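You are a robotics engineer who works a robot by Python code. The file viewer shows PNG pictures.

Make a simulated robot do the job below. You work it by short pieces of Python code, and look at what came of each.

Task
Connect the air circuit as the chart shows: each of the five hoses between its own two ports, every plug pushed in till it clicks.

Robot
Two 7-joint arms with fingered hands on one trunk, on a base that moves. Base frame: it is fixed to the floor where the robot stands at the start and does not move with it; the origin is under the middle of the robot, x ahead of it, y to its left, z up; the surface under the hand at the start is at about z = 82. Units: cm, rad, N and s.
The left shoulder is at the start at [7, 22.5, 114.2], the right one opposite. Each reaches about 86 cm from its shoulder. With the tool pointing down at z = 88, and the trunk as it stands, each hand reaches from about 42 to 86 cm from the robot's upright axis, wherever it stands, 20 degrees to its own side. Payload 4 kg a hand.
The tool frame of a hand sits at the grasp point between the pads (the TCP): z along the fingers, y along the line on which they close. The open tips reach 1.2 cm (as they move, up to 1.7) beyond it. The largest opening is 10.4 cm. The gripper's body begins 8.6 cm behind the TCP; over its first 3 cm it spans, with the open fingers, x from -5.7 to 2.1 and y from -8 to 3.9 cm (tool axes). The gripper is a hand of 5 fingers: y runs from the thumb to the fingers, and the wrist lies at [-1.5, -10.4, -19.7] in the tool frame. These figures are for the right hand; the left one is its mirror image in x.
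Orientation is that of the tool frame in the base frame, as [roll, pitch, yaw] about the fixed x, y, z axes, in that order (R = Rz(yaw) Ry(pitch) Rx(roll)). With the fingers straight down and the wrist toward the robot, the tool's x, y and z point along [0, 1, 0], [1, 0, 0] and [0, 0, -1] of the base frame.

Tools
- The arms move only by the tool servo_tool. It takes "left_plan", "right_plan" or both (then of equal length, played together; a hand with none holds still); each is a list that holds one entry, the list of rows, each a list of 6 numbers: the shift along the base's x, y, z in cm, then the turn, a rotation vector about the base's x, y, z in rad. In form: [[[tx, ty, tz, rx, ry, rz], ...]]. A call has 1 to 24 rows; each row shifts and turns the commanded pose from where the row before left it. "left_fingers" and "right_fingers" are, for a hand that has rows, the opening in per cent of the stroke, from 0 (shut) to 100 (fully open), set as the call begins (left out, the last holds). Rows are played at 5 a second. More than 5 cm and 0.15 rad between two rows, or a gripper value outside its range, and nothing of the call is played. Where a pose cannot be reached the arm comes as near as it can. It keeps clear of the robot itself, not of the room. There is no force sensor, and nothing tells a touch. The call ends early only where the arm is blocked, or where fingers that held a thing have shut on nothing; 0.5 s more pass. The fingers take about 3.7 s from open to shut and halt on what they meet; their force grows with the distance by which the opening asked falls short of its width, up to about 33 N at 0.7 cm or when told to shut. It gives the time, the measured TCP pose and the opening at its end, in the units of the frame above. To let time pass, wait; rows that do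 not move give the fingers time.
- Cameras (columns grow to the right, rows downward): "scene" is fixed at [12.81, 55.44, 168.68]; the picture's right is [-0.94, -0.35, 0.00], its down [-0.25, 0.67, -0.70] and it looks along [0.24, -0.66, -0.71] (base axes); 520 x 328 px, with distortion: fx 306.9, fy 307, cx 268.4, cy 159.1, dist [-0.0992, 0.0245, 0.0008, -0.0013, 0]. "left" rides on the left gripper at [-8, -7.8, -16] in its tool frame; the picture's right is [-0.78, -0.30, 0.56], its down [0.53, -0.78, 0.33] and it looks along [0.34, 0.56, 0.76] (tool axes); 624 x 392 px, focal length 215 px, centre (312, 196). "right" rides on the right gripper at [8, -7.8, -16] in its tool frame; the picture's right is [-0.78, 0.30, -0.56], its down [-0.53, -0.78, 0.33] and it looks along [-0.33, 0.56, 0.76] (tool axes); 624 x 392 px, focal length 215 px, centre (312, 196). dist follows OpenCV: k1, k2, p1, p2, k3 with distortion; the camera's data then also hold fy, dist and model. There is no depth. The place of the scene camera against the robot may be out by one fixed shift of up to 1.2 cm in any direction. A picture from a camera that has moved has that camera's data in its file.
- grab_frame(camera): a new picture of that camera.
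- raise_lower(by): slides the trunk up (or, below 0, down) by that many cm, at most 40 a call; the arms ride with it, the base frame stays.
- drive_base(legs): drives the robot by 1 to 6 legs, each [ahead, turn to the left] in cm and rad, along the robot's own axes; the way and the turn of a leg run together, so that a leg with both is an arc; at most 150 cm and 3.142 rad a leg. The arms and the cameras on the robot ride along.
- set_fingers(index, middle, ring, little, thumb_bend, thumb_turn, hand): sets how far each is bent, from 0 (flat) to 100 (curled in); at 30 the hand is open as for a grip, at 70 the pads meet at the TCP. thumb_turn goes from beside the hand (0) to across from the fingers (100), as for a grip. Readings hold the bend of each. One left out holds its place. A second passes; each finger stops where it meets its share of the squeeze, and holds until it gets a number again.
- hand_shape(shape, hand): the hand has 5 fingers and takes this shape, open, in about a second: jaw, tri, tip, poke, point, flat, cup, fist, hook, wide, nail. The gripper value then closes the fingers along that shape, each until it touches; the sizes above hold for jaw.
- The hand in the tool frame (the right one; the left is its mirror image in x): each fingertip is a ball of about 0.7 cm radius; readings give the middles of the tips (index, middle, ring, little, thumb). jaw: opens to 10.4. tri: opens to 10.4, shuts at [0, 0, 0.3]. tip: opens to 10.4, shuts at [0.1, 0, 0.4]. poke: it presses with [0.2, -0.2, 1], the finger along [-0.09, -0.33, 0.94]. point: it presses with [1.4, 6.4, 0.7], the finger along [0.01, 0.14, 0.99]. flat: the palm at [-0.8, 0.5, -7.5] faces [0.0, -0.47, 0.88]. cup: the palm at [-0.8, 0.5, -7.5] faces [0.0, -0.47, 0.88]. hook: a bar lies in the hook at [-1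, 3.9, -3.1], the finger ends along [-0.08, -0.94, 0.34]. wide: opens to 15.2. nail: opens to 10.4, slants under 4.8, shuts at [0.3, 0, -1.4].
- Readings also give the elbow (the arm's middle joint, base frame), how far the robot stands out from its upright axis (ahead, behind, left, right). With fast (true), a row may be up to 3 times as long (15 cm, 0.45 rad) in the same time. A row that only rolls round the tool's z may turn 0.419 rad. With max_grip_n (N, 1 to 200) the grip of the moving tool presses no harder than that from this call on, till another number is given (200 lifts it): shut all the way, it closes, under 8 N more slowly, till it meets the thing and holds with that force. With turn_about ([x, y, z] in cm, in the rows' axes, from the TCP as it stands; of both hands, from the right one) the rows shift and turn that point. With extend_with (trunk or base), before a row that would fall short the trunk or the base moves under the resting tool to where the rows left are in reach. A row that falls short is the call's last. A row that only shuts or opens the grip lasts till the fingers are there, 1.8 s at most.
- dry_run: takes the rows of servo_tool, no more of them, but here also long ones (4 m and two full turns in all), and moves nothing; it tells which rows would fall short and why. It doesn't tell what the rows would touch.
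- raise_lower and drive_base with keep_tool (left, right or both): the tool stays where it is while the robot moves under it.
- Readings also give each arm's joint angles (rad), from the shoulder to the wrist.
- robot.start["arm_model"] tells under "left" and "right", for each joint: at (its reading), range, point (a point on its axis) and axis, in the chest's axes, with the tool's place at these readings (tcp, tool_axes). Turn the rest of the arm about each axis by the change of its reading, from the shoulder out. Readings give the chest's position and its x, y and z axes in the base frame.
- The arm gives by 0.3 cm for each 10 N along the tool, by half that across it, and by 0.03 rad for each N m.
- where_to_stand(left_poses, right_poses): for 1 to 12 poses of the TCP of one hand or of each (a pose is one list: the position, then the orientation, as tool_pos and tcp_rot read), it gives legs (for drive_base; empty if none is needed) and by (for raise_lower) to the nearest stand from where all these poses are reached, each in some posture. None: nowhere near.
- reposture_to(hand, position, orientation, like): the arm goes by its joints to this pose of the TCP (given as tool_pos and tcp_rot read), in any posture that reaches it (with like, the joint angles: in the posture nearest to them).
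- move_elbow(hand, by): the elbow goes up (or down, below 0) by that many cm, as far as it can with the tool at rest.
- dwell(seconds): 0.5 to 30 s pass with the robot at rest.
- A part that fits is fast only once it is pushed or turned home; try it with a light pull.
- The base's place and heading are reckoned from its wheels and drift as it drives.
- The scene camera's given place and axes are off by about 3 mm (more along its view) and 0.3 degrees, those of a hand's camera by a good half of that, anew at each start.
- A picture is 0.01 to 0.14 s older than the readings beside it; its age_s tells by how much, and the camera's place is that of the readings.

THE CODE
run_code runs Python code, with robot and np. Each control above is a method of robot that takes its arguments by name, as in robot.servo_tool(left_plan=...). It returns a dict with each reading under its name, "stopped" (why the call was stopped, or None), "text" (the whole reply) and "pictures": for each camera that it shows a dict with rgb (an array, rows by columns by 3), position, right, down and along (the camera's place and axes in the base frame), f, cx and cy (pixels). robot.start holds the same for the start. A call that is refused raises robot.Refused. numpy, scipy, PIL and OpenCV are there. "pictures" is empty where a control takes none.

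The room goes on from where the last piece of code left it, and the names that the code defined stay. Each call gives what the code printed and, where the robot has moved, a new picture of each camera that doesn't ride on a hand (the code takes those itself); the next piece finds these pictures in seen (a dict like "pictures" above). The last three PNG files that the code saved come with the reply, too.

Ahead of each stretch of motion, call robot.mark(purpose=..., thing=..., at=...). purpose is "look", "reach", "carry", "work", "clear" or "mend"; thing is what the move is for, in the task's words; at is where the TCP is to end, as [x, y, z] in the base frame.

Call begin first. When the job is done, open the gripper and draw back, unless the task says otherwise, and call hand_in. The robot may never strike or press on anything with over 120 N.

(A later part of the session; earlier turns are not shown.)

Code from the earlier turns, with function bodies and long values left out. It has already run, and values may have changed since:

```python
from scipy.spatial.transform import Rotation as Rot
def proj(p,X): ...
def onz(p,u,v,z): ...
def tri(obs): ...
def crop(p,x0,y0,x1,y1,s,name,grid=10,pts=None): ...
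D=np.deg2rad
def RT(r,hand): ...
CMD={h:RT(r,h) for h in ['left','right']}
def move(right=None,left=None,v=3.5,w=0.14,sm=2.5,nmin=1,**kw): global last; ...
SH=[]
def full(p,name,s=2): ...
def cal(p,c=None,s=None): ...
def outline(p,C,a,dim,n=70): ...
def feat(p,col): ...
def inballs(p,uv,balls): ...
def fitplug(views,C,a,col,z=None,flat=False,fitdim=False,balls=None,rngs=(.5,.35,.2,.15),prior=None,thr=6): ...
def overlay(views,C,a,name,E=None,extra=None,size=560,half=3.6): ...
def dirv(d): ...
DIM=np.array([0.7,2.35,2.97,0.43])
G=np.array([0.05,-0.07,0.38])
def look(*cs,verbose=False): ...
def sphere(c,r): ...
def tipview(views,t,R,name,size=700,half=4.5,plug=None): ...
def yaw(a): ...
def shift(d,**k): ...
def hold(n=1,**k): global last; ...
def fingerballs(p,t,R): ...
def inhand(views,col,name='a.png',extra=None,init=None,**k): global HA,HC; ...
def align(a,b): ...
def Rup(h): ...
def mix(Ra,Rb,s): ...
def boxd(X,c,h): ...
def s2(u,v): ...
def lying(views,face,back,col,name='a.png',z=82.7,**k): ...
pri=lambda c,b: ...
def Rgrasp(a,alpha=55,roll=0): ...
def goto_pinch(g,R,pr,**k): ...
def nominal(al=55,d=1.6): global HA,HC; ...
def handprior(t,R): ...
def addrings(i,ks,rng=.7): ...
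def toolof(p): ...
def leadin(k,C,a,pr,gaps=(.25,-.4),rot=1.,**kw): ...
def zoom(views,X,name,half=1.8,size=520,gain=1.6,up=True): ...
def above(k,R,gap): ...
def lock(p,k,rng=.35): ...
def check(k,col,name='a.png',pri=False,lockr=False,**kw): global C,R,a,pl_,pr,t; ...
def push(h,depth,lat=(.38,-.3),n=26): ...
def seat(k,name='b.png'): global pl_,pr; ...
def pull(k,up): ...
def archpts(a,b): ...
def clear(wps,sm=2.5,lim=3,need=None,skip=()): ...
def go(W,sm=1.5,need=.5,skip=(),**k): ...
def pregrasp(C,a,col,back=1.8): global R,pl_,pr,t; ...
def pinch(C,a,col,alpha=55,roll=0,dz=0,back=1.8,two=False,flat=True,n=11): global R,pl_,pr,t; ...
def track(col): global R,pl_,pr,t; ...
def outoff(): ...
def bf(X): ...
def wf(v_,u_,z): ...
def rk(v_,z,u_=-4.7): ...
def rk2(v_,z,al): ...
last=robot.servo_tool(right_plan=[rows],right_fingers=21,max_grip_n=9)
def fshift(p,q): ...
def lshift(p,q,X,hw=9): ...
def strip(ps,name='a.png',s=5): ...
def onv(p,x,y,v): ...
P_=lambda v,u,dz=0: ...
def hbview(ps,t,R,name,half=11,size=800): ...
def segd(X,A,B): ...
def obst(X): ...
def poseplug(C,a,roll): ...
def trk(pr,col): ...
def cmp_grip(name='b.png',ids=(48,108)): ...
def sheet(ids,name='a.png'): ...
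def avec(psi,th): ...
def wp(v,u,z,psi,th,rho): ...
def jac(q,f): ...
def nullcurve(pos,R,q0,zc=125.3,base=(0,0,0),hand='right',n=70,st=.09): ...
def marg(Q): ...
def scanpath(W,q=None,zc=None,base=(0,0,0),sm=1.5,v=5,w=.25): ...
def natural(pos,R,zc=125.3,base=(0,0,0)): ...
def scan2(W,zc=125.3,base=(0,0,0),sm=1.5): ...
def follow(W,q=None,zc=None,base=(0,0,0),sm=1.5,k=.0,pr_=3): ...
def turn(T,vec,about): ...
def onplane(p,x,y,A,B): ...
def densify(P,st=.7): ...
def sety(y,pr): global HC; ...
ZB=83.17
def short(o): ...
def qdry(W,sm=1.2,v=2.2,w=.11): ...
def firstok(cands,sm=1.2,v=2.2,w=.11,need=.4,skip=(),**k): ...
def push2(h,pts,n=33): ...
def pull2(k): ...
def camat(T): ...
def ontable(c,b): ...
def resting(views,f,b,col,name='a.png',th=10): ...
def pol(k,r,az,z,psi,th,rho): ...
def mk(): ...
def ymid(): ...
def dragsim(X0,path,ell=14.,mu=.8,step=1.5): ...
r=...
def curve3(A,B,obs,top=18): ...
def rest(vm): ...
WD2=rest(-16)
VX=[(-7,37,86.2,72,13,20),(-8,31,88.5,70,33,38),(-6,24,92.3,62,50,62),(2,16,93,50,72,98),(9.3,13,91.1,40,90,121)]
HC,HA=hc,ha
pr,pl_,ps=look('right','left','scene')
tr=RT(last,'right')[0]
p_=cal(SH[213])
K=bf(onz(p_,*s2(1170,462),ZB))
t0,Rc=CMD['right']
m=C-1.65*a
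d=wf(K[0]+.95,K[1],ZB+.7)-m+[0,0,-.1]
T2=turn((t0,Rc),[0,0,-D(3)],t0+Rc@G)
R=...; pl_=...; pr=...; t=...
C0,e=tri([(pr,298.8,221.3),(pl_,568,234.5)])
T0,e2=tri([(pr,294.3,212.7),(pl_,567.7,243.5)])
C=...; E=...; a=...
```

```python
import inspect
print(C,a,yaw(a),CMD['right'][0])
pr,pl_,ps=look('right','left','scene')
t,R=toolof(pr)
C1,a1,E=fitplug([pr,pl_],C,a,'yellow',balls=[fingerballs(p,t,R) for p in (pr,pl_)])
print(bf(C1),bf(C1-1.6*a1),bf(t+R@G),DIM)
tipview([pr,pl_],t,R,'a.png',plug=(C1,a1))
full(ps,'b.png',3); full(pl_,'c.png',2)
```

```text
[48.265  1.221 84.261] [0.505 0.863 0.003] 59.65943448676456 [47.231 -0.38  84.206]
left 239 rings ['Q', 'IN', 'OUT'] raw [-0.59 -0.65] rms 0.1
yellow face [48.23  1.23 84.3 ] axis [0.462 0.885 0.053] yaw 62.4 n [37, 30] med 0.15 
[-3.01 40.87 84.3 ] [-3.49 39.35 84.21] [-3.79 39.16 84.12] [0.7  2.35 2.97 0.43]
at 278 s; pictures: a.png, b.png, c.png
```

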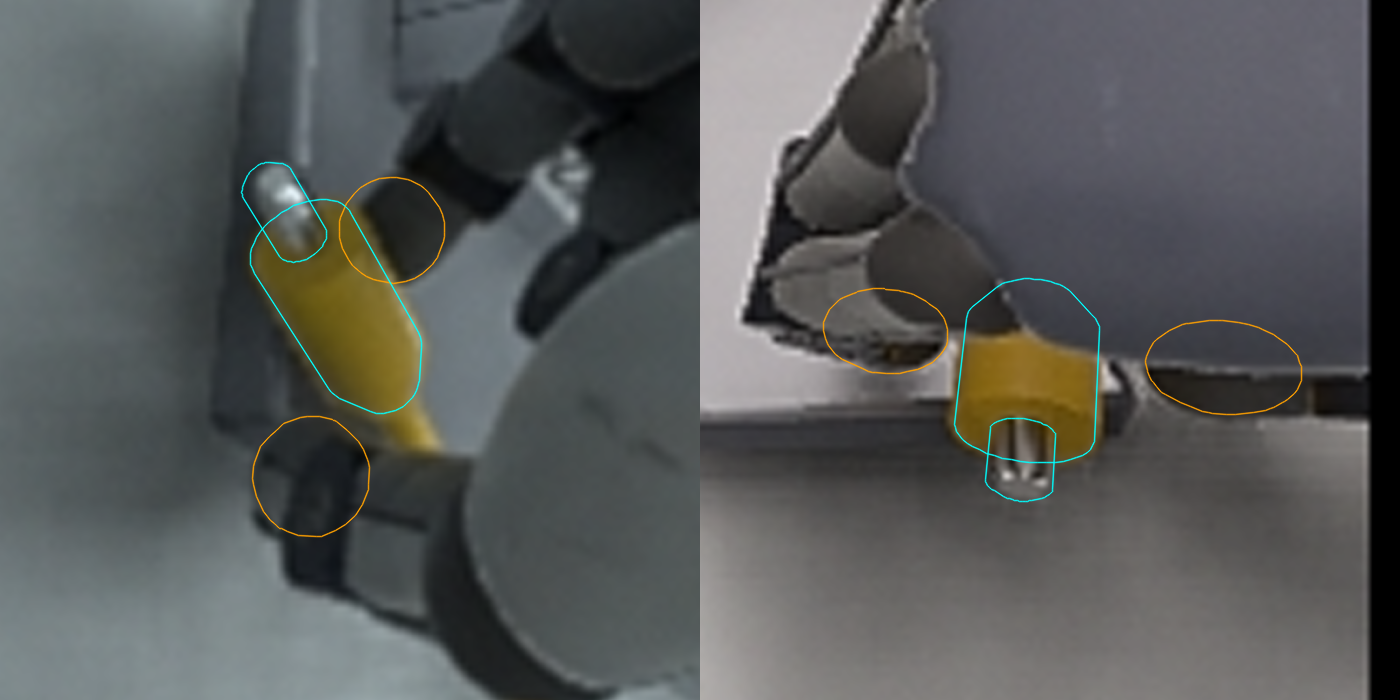

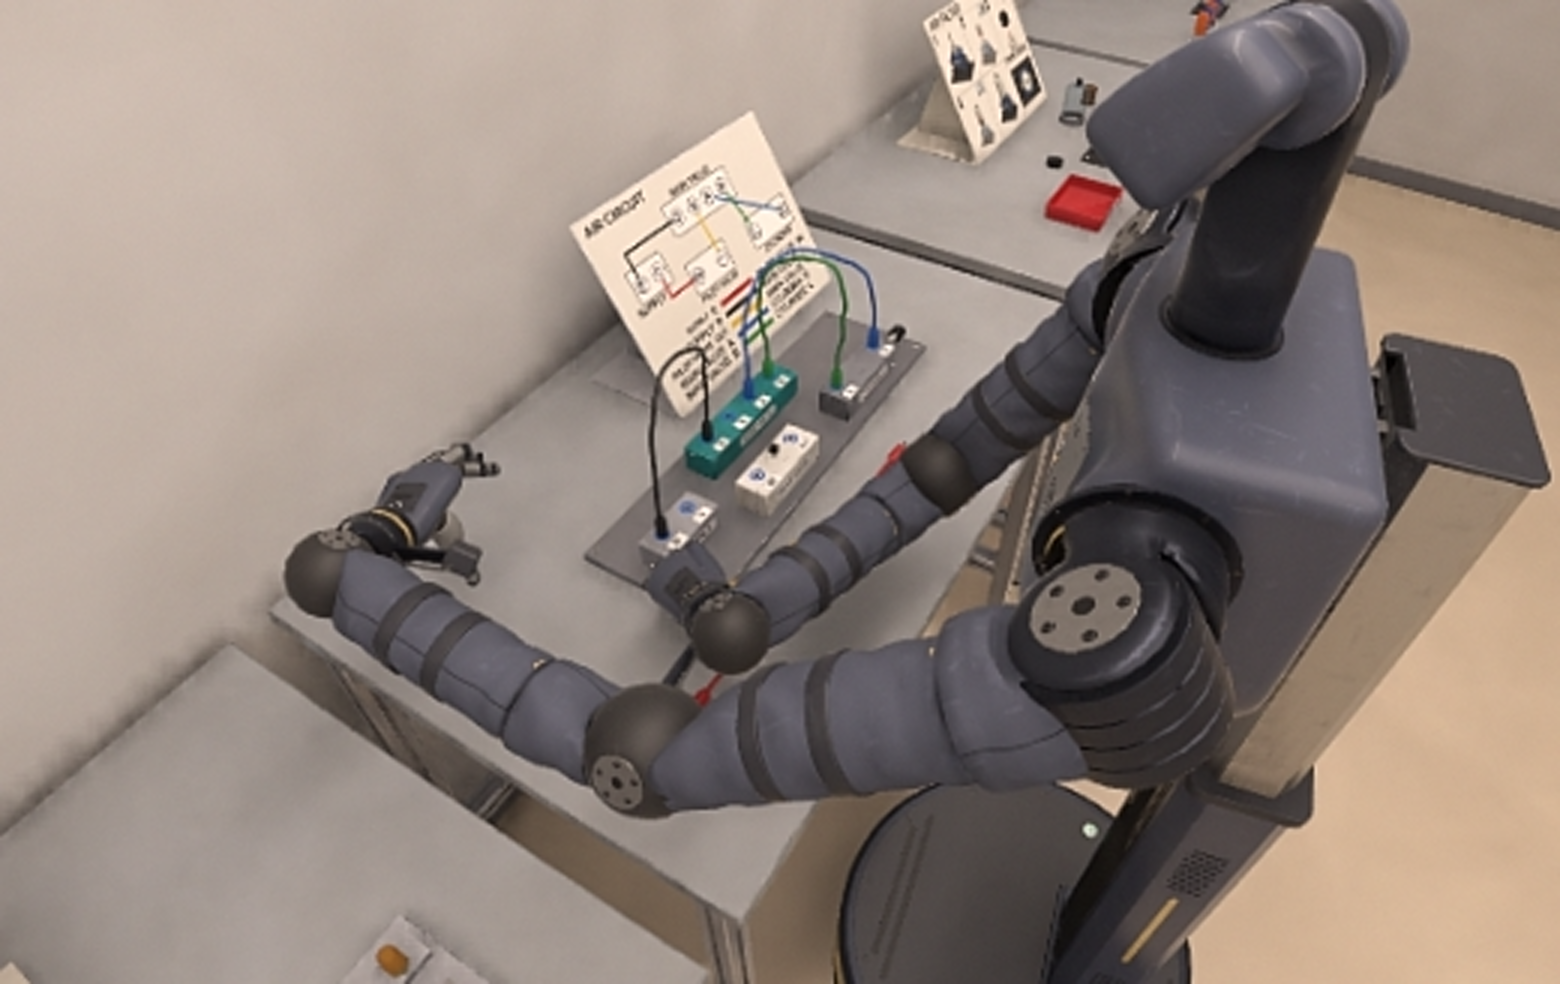

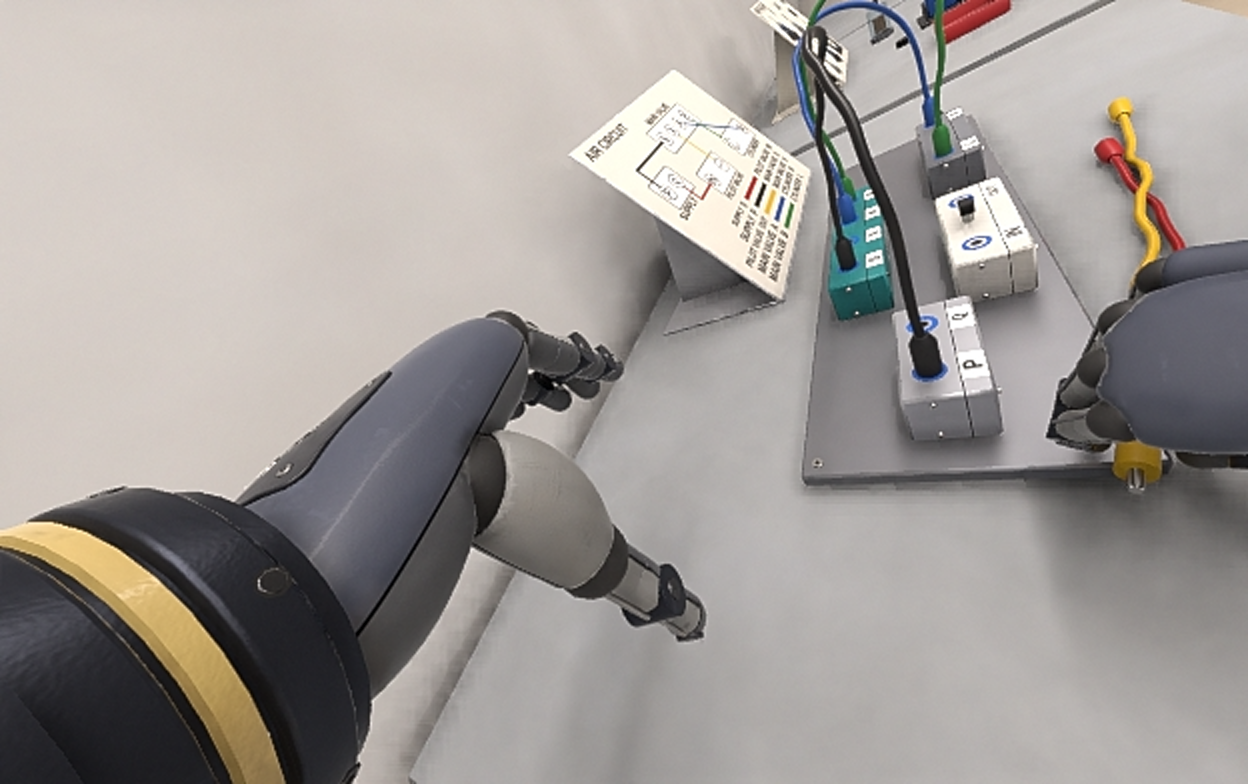

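```python
C,a=C1,a1; nominal(55,1.6)
tc,Rc=CMD['right']; off=t-RT(last,'right')[0]; print('off',off)
g0=tc+Rc@G; g1=C-1.6*a-off+[0,0,.0]
R1=Rgrasp(a,55,12)
print(g0,g1,np.degrees(Rot.from_matrix(R1@Rc.T).as_rotvec()))
W=[]
for s in (.15,.35,.55,.78,1):
    Rs=mix(Rc,R1,s); g=g0+(g1-g0)*min(1,s/.35); W.append((g-Rs@G,Rs))
clear(W,sm=.8); print(qdry(W,.8,2.2,.11))
```

```text
off [-0.011  0.077  0.125]
[47.19  -0.508 83.84 ] [47.503 -0.267 84.087] [ 58.859 -26.409   6.493]
clearance {'table': (0.7, 'tips', 0.0), 'supply': (1.9, 'index', 0.88), 'board': (0.0, 'tips', 0.08)}
every row is in reach
at 278 s; pictures: scene
```

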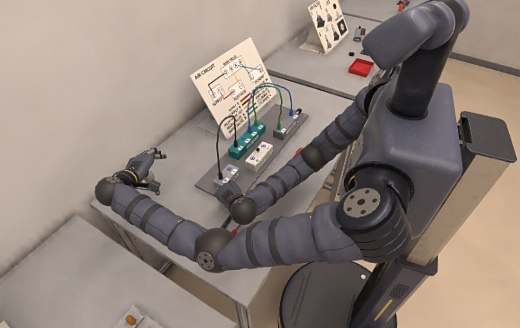

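```python
robot.mark(purpose='reach',thing='yellow hose plug',at=W[-1][0].round(1).tolist())
move(right=W,sm=.8,v=2.2,w=.11,right_fingers=22)
pr,pl_=look('right','left'); t,R=toolof(pr)
C1,a1,E=fitplug([pr,pl_],C,a,'yellow',balls=[fingerballs(p,t,R) for p in (pr,pl_)])
print(bf(C1),bf(C1-1.6*a1),bf(t+R@G))
hc=R.T@(C1-t);ha=R.T@a1;d=G-hc; print('behind',-d@ha,'off',d-(d@ha)*ha,'ha',ha)
tipview([pr,pl_],t,R,'a.png',plug=(C1,a1))
```

```text
t=280.7 stop=None right pos [47.38 -0.43 84.63] err [-0.    0.08  0.27] roterr [-0.002  0.001  0.   ] w 2.17 q [0.143, 0.342, -0.963, 1.923, 2.571, 1.093, -1.304] elbow [12.59, -31.96, 94.36] chest 125.37 tips [0.06, 1.79, 0.39] [-0.04, -2.02, 0.27]
right 241 rings ['Q', 'X', 'IN', 'OUT'] raw [0.32 1.05] rms 0.14
left 242 rings ['Q', 'IN'] raw [-0.55 -0.63] rms 0.08
yellow face [48.25  1.21 84.3 ] axis [0.475 0.878 0.059] yaw 61.6 n [53, 43] med 0.15 
[-2.99 40.86 84.3 ] [-3.49 39.34 84.2 ] [-3.45 39.49 84.31]
behind 1.4442963438057363 off [ 0.056  0.018 -0.082] ha [0.822 0.017 0.57 ]
at 281 s; pictures: scene, a.png
```

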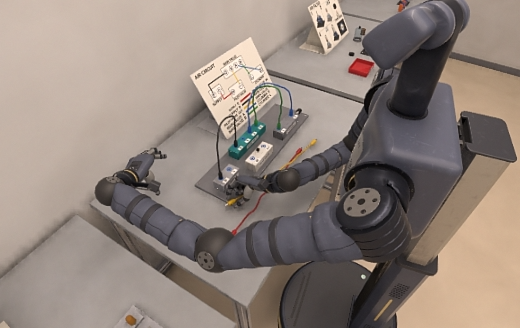

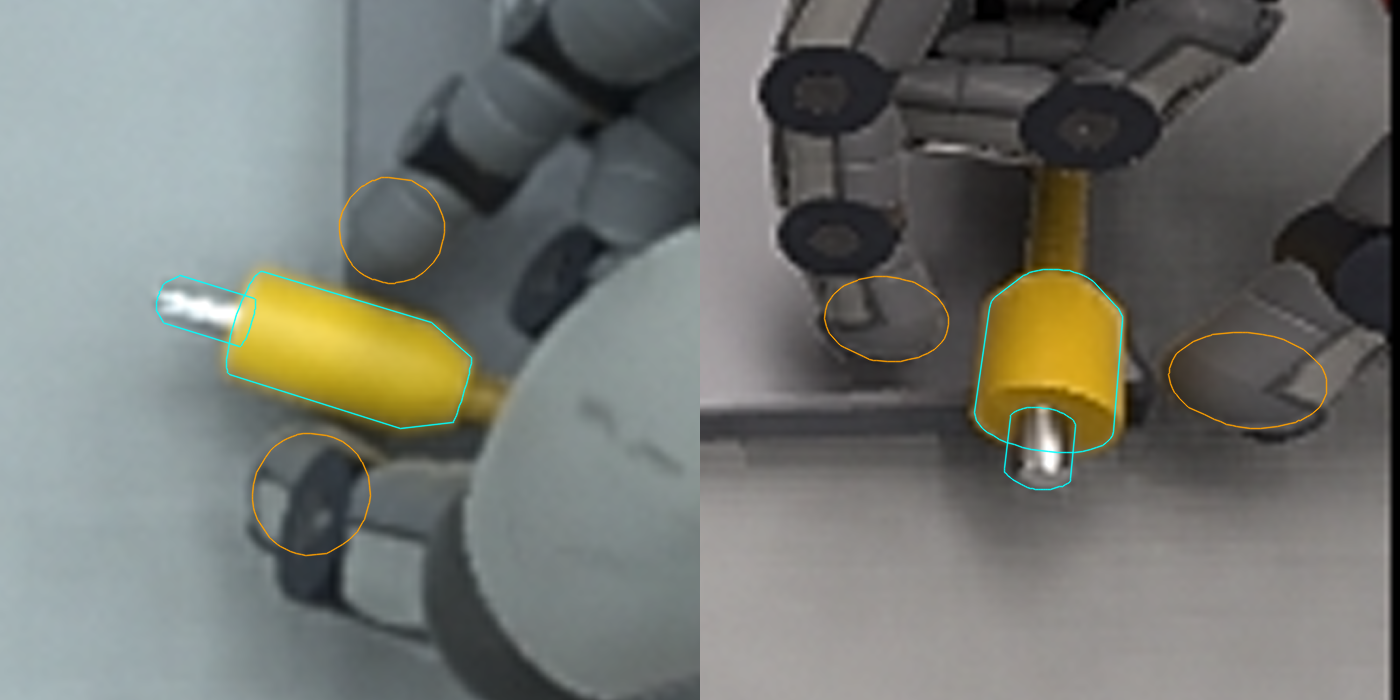

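```python
C,a=C1,a1
n_=R@np.array([-ha[2],0,ha[0]])
shift(-.15*a+.2*n_,v=.5,sm=0)
hold(1,right_fingers=0,max_grip_n=7)
pr,pl_=look('right','left'); C,a,t,R=inhand([pr,pl_],'yellow','a.png',init=(C,a)); print('e',outoff())
sheet([48,183,len(SH)-2],'b.png')
```

```text
t=281.2 stop=None right pos [47.4  -0.64 84.42] err [0.04 0.02 0.26] roterr [-0.001  0.004  0.001] w 2.17 q [0.141, 0.346, -0.963, 1.923, 2.569, 1.091, -1.3] elbow [12.64, -32.16, 94.13] chest 125.37 tips [0.06, 1.79, 0.39] [-0.04, -2.02, 0.27]
t=282.5 stop=None right pos [47.38 -0.63 84.41] err [0.02 0.03 0.25] roterr [-0.004  0.003 -0.001] w 1.12 q [0.14, 0.346, -0.963, 1.922, 2.569, 1.091, -1.3] elbow [12.64, -32.16, 94.13] chest 125.37 tips [0.17, 1.18, 0.49] [0.03, -1.35, 0.3]
right 243 rings ['Q', 'X', 'IN', 'OUT'] raw [-0.13 -0.89] rms 0.1
left 244 rings ['Q', 'IN'] raw [-0.5  -0.69] rms 0.04
yellow face [48.26  1.17 84.12] axis [0.467 0.884 0.014] yaw 62.1 n [23, 19] med 0.08 
in tool: face [ 1.25 -0.07  1.37] axis [ 0.798 -0.002  0.603] alpha 52.9 pinch behind face 1.55 off [ 0.04 -0.   -0.06] | tip [48.82  2.23 84.13]
e 0.07005472782751293
at 283 s; pictures: scene, a.png, b.png
```

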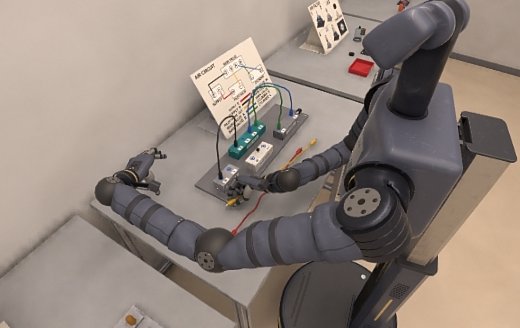

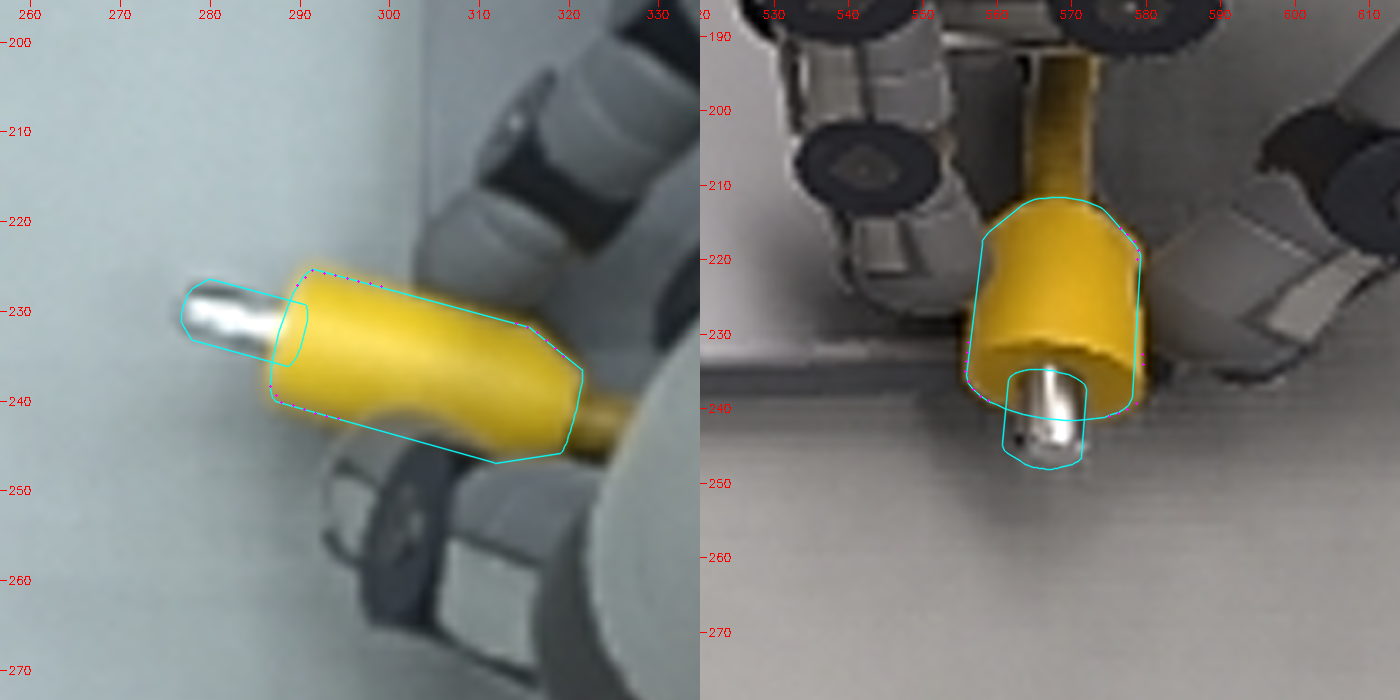

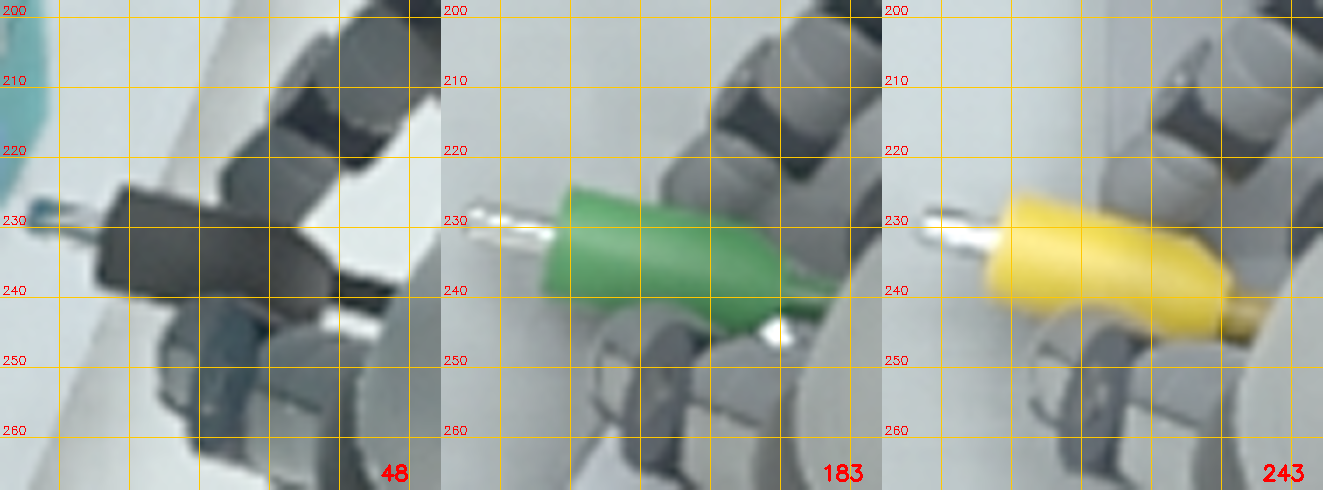

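```python
sheet([122,215,183,243],'b.png')
print(SH[122].keys())
for i,col in ((48,'black'),(122,'blue'),(183,'green'),(215,'green'),(243,'yellow')):
    p=cal(SH[i]); t_,R_=toolof(p)
    pri=lambda c,b:np.array([((R_.T@(c-1.5*b-t_))[1]+.07)/.005]*4+[(R_.T@b)[1]/.01]*4)
    try:
        c,b,E=fitplug([p],t_+R_@HC,R_@HA,col,balls=[fingerballs(p,t_,R_)],prior=pri)
        hc=R_.T@(c-t_);ha=R_.T@b; n=np.cross(ha,[0,1,0]); print(i,'e',round((hc-G)@n,2),'behind',round((hc-G)@ha,2),proj(p,c-1.5*b).round(1))
    except Exception as ex: print(i,ex)
```

```text
dict_keys(['position', 'right', 'down', 'along', 'f', 'cx', 'cy', 'age_s', 'rgb', 'cam', 'tool'])
black face [ 56.37 -23.54  89.43] axis [ 0.011  0.022 -1.   ] yaw 63.0 n [23] med 0.04 
48 e -0.12 behind 1.68 [303.4 235.6]
blue face [ 35.66 -47.69  82.83] axis [-0.03  -0.989 -0.145] yaw -91.8 n [21] med 0.06 
122 e 0.15 behind 1.52 [305.3 237.4]
green face [ 37.18 -60.72  83.82] axis [ 0.166 -0.97  -0.175] yaw -80.3 n [23] med 0.12 
183 e -0.21 behind 1.57 [304.4 235.5]
green face [30.51 -9.58 82.54] axis [-0.571  0.599 -0.561] yaw 133.6 n [23] med 0.11 
215 e -0.18 behind 1.72 [302.7 235.4]
yellow face [48.25  1.16 84.12] axis [0.469 0.883 0.019] yaw 62.1 n [23] med 0.04 
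243 e 0.07 behind 1.55 [304.9 236.9]
at 283 s; pictures: b.png
```

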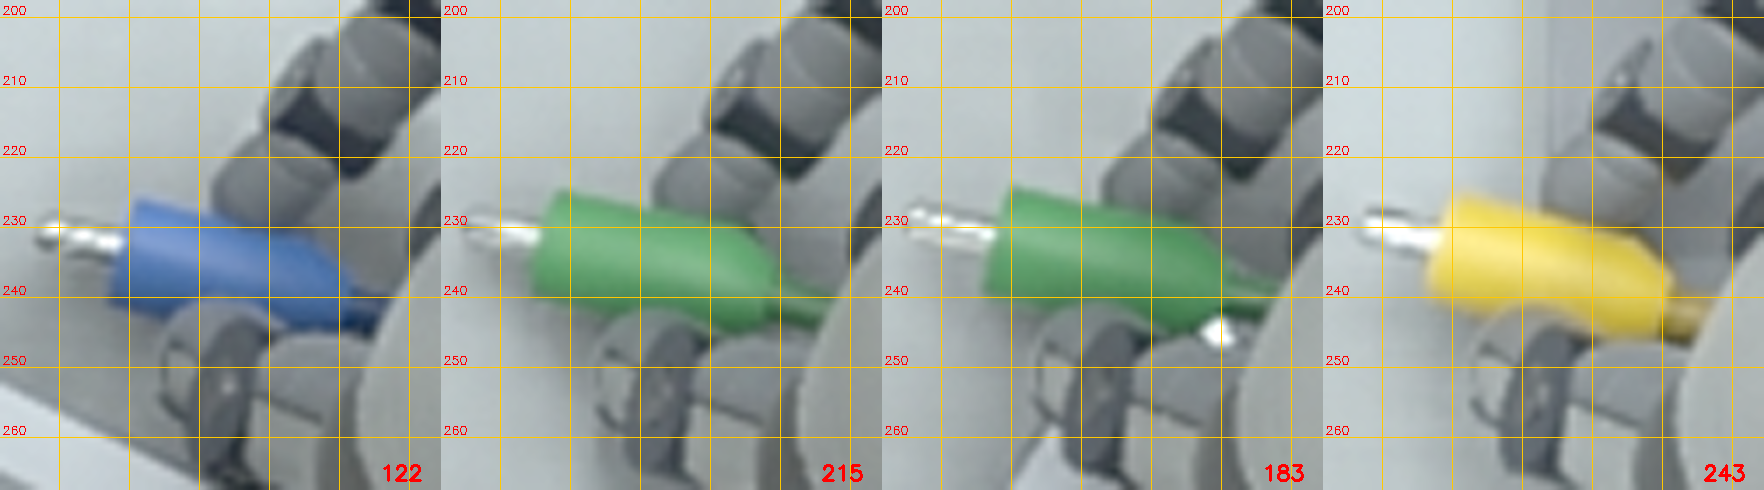

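```python
hold(1,right_fingers=17)
n_=R@np.array([-HA[2],0,HA[0]])
shift(-.05*a+.26*n_,v=.5,sm=0)
hold(1,right_fingers=0,max_grip_n=7)
pr,pl_=look('right','left'); C,a,t,R=inhand([pr,pl_],'yellow','a.png',init=(C,a)); print('e',outoff())
sheet([48,183,len(SH)-2],'b.png')
```

```text
t=283.3 stop=None right pos [47.4  -0.7  84.34] err [ 0.04 -0.04  0.18] roterr [-0.002  0.003 -0.001] w 1.66 q [0.14, 0.346, -0.963, 1.922, 2.569, 1.089, -1.3] elbow [12.56, -31.89, 94.2] chest 125.37 tips [0.1, 1.39, 0.41] [0.12, -1.67, 0.31]
t=283.8 stop=None right pos [47.34 -0.84 84.24] err [-0.04 -0.12  0.34] roterr [-0.001  0.003 -0.001] w 1.72 q [0.14, 0.347, -0.963, 1.916, 2.567, 1.082, -1.293] elbow [12.57, -31.87, 93.92] chest 125.37 tips [0.15, 1.5, 0.45] [0.15, -1.67, 0.33]
t=284.9 stop=None right pos [47.3  -0.69 84.15] err [-0.08  0.03  0.25] roterr [-0.001  0.003 -0.001] w 0.96 q [0.138, 0.347, -0.963, 1.916, 2.569, 1.082, -1.295] elbow [12.57, -31.87, 93.92] chest 125.37 tips [0.23, 0.82, 0.41] [0.17, -1.57, 0.3]
right 245 rings ['Q', 'X'] raw [-0.88  0.96] rms 0.04
left 246 rings ['Q', 'IN', 'OUT'] raw [-0.53 -0.63] rms 0.15
yellow face [48.02  1.24 84.22] axis [0.471 0.882 0.027] yaw 61.9 n [23, 17] med 0.1 
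in tool: face [ 1.51 -0.29  1.12] axis [0.804 0.005 0.595] alpha 53.5 pinch behind face 1.62 off [-0.17  0.23  0.22] | tip [48.59  2.3  84.25]
e -0.2759555230971804
at 285 s; pictures: scene, a.png, b.png
```

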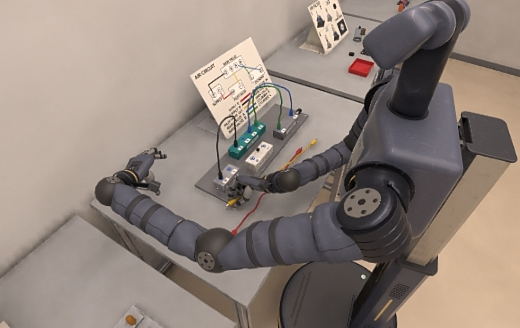

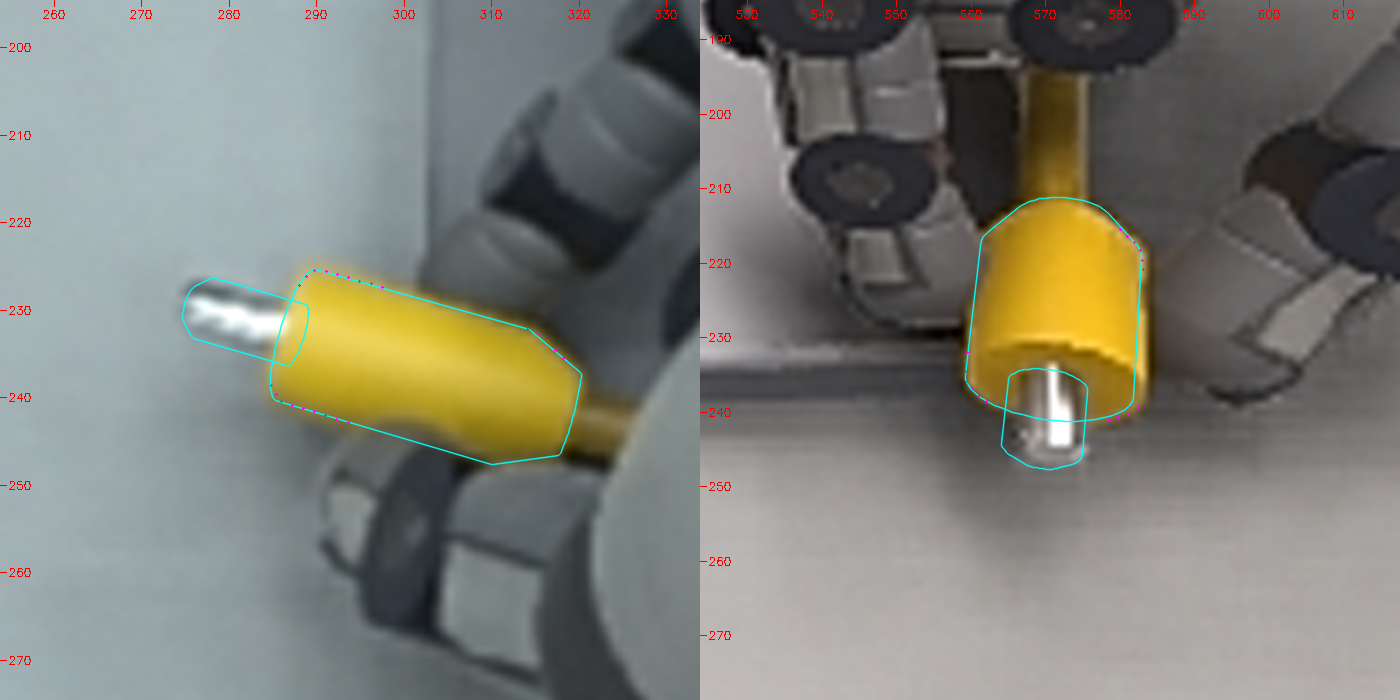

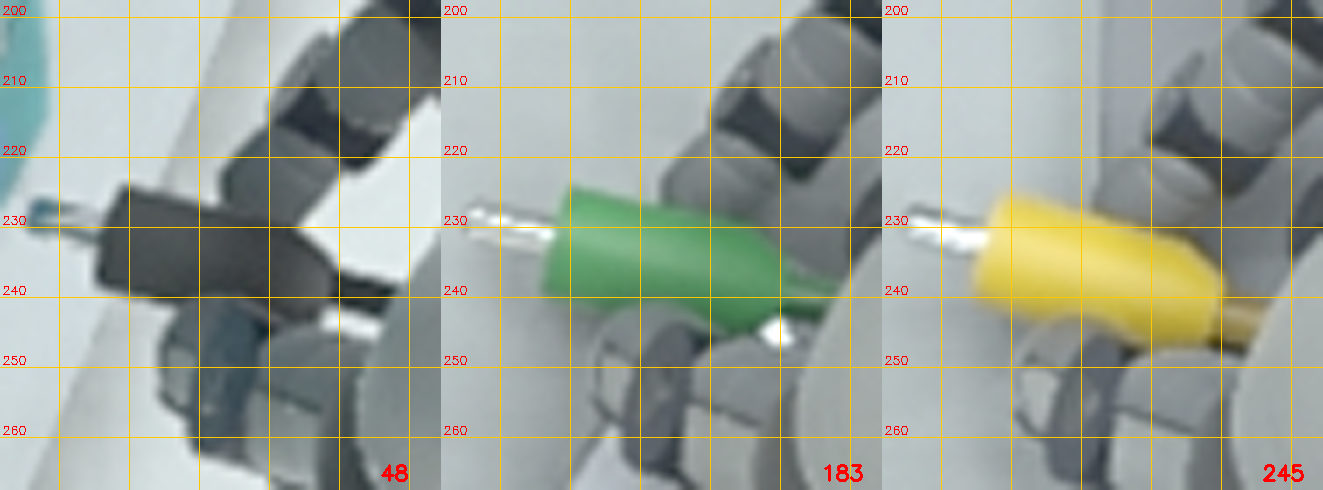

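```python
r=robot.grab_frame(camera='right'); print(r['right_gripper_width'],r['right_fingertips'],r['right_tool_pos'],[ (k,r[k]) for k in r if 'bend' in k or 'finger' in k and 'right' in k])
W=[wp(*x) for x in VX]
clear(W,sm=1.5); print(qdry(W,1.5,2.5,.12)); print(yaw(W[-1][1][:,2]))
print(bf(C-1.5*a))
```

```text
Traceback (most recent call last):
  File "code168", line 1, in <module>
    r=robot.grab_frame(camera='right'); print(r['right_gripper_width'],r['right_fingertips'],r['right_tool_pos'],[ (k,r[k]) for k in r if 'bend' in k or 'finger' in k and 'right' in k])
                                              ~^^^^^^^^^^^^^^^^^^^^^^^
KeyError: 'right_gripper_width'
at 285 s; pictures: none, as the robot has not moved
```

```python
print(last['text'][:1500])
W=[wp(*x) for x in VX]
clear(W,sm=1.5); print(qdry(W,1.5,2.5,.12)); print(yaw(W[-1][1][:,2]))
print(bf(C-1.5*a))
```

```text
time_s: 284.9
left_tool_pos: [67.37, 7.19, 98.11]
left_tcp_rot: [2.693, 0.13, 0.272]
left_gripper_width: 10.36
left_shape: jaw
left_bend: [30.0, 30.0, 30.0, 30.0, 30.0, 97.0]
left_fingertips: [[-0.61, 5.8, 0.32], [1.1, 5.87, 0.4], [2.78, 6.07, -0.03], [4.32, 5.72, -1.86], [-0.01, -5.88, 0.14]]
left_joint angles: [0.986, 0.218, -0.436, 0.796, 1.524, -1.326, -1.147]
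left_elbow: [35.21, 29.06, 108.85]
right_tool_pos: [47.3, -0.69, 84.15]
right_tcp_rot: [2.881, -0.646, 1.237]
right_gripper_width: 0.96
right_shape: tip
right_bend: [67.0, 96.0, 98.0, 99.0, 64.0, 100.0]
right_fingertips: [[0.23, 0.82, 0.41], [-0.86, -0.25, -5.2], [-2.46, -0.7, -5.96], [-3.59, -0.71, -6.63], [0.17, -1.57, 0.3]]
right_joint angles: [0.138, 0.347, -0.963, 1.916, 2.569, 1.082, -1.295]
right_elbow: [12.57, -31.87, 93.92]
right joints allow a turn about the tool's z of: [1.047, -6.283]
trunk travel left (down, up): [-74.8, 19.2]
robot x, y, heading: [-0.34, 0.16, -0.002]
stands out: [74.1, 27.0, 35.6, 39.4]
chest position: [0.04, 0.08, 125.37]
chest axes: [[1.0, 0.0001, 0.0004], [-0.0001, 1.0, -0.0002], [-0.0004, 0.0002, 1.0]]
clearance {'table': (0.4, 'tips', 0.0), 'supply': (1.8, 'index', 0.0), 'button': (2.8, 'tips', 0.73), 'plugS': (2.0, 'index', 0.98), 'plugA': (2.7, 'tips', 0.98), 'board': (-0.4, 'tips', 0.0), 'hosePS': (0.8, 'index', 0.98), 'hoseAR': (2.2, 'thumb', 0.98), 'green': (1.7, 'wrist', 0.98)}
every row is in reach
-19.225570830726323
[-3.69 39.43 84.18]
at 285 s; pictures: scene
```

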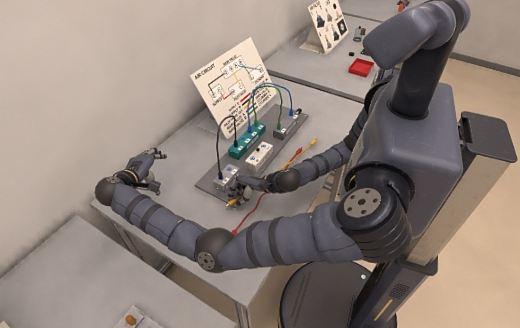

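```python
robot.mark(purpose='carry',thing='yellow hose plug to main valve port X',at=W[-1][0].round(1).tolist())
move(right=W[:2],sm=1.2,v=2.2,w=.11,right_fingers=0,max_grip_n=12)
pr,pl_=look('right','left'); C,a,t,R=inhand([pr,pl_],'yellow','a.png'); print('e',outoff())
sheet([48,183,len(SH)-2],'b.png'); full(pl_,'c.png')
```

```text
t=287.1 stop=None right pos [41.88 -7.77 88.97] err [0.12 0.15 0.11] roterr [0.001 0.    0.003] w 0.87 q [0.206, 0.576, -1.192, 2.22, 2.409, 1.374, -1.885] elbow [13.81, -38.91, 97.47] chest 125.37 tips [0.17, 1.01, 0.34] [0.2, -1.5, 0.31]
left 248 rings ['Q', 'IN', 'OUT'] raw [-0.53 -0.74] rms 0.12
yellow face [42.19 -6.12 88.03] axis [ 0.245  0.855 -0.457] yaw 74.0 n [24, 21] med 0.12 
in tool: face [ 1.66 -0.13  1.08] axis [0.867 0.018 0.498] alpha 60.2 pinch behind face 1.74 off [-0.1   0.1   0.17] | tip [42.49 -5.09 87.48]
e -0.1959689121679391
at 287 s; pictures: scene, a.png, b.png, c.png
```

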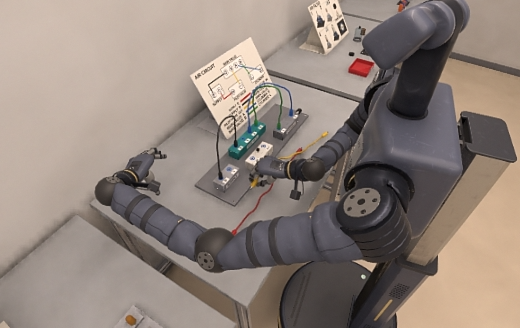

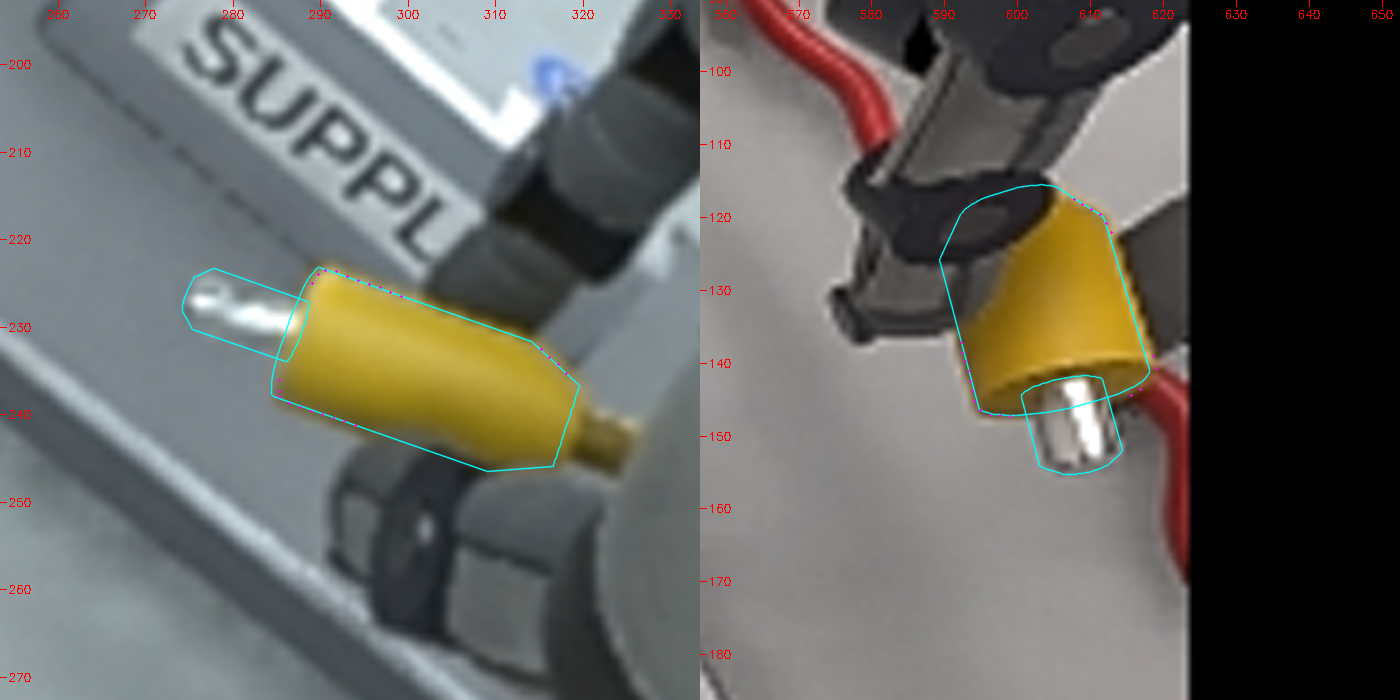

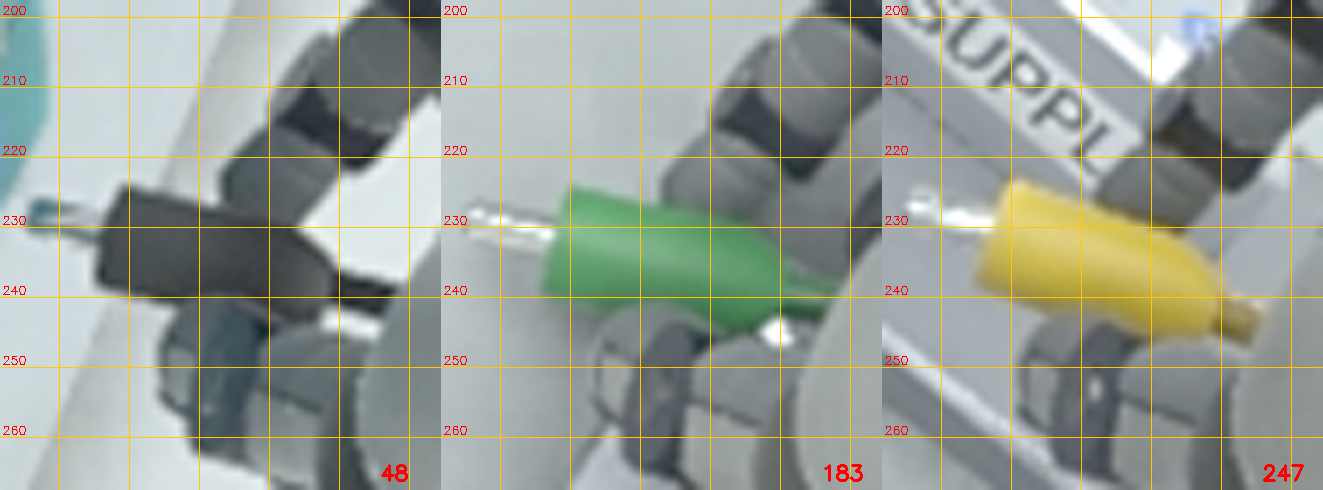

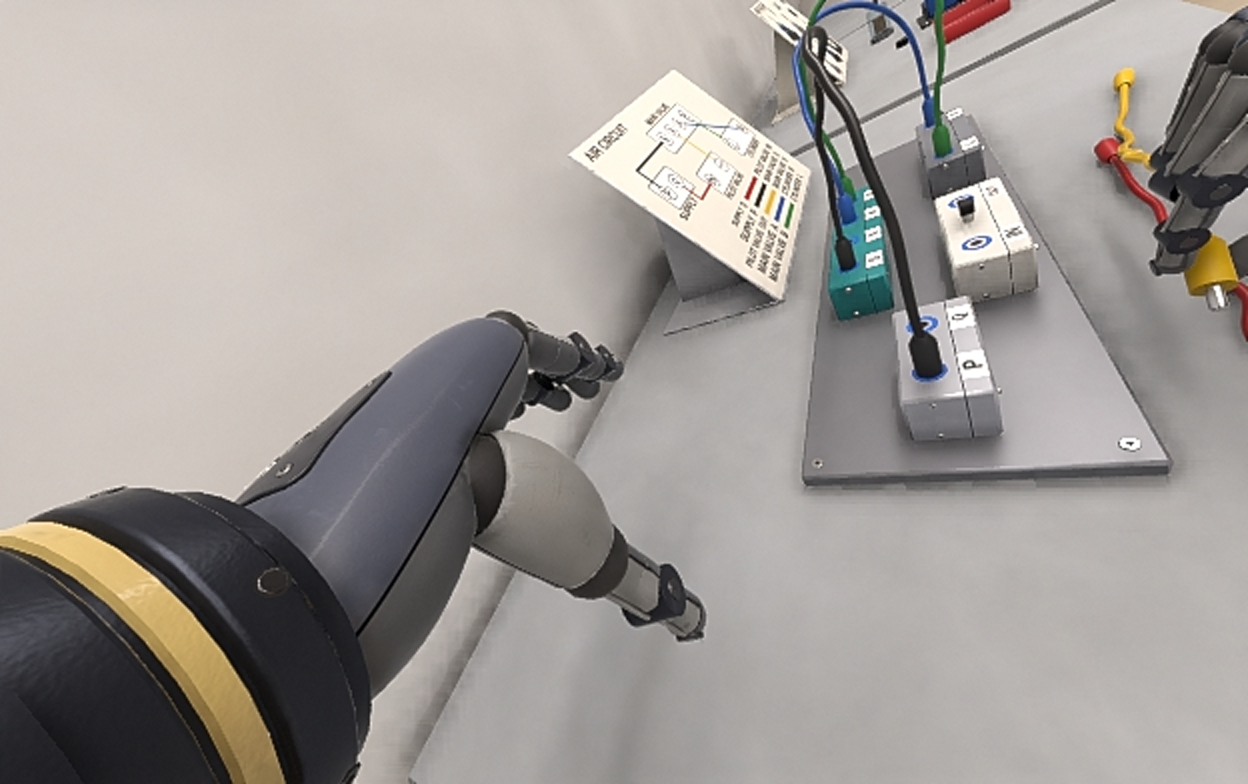

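```python
W=[wp(*x) for x in VX[2:]]
clear(W,sm=1.5); print(qdry(W,1.5,2.5,.12)); print(yaw(W[-1][1][:,2]))
s=qdry(W[:2]); assert s.startswith('every')
move(right=W[:2],sm=1.2,v=2.2,w=.11,right_fingers=0,max_grip_n=16)
pr,pl_,ps=look('right','left','scene'); C,a,t,R=inhand([pr,pl_],'yellow','a.png'); print('e',outoff())
crop(ps,190,70,350,230,6,'b.png'); full(pl_,'c.png')
```

```text
clearance {'button': (2.9, 'tips', 0.61), 'plugS': (2.0, 'index', 0.97), 'plugA': (2.7, 'tips', 0.97), 'hosePS': (1.0, 'index', 0.97), 'hoseAR': (2.3, 'thumb', 0.97), 'green': (2.9, 'wrist', 0.97)}
every row is in reach
-19.599038029388076
t=290.2 stop=None right pos [ 48.83 -24.17  93.6 ] err [ 0.06 -0.12  0.1 ] roterr [ 0.005  0.001 -0.002] w 0.98 q [0.456, 1.157, -1.293, 2.211, 2.293, 0.899, -2.332] elbow [14.16, -52.06, 112.15] chest 125.37 tips [0.17, 1.01, 0.34] [0.2, -1.5, 0.31]
left 250 rings ['Q', 'IN'] raw [-0.54 -0.69] rms 0.12
yellow face [ 49.21 -23.79  91.89] axis [ 0.16   0.271 -0.949] yaw 59.4 n [23, 22] med 0.17 
in tool: face [ 1.57 -0.12  1.03] axis [0.891 0.026 0.454] alpha 63.0 pinch behind face 1.65 off [-0.05  0.09  0.1 ] | tip [ 49.41 -23.47  90.75]
e -0.1125645407485206
at 291 s; pictures: scene, a.png, b.png, c.png
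```

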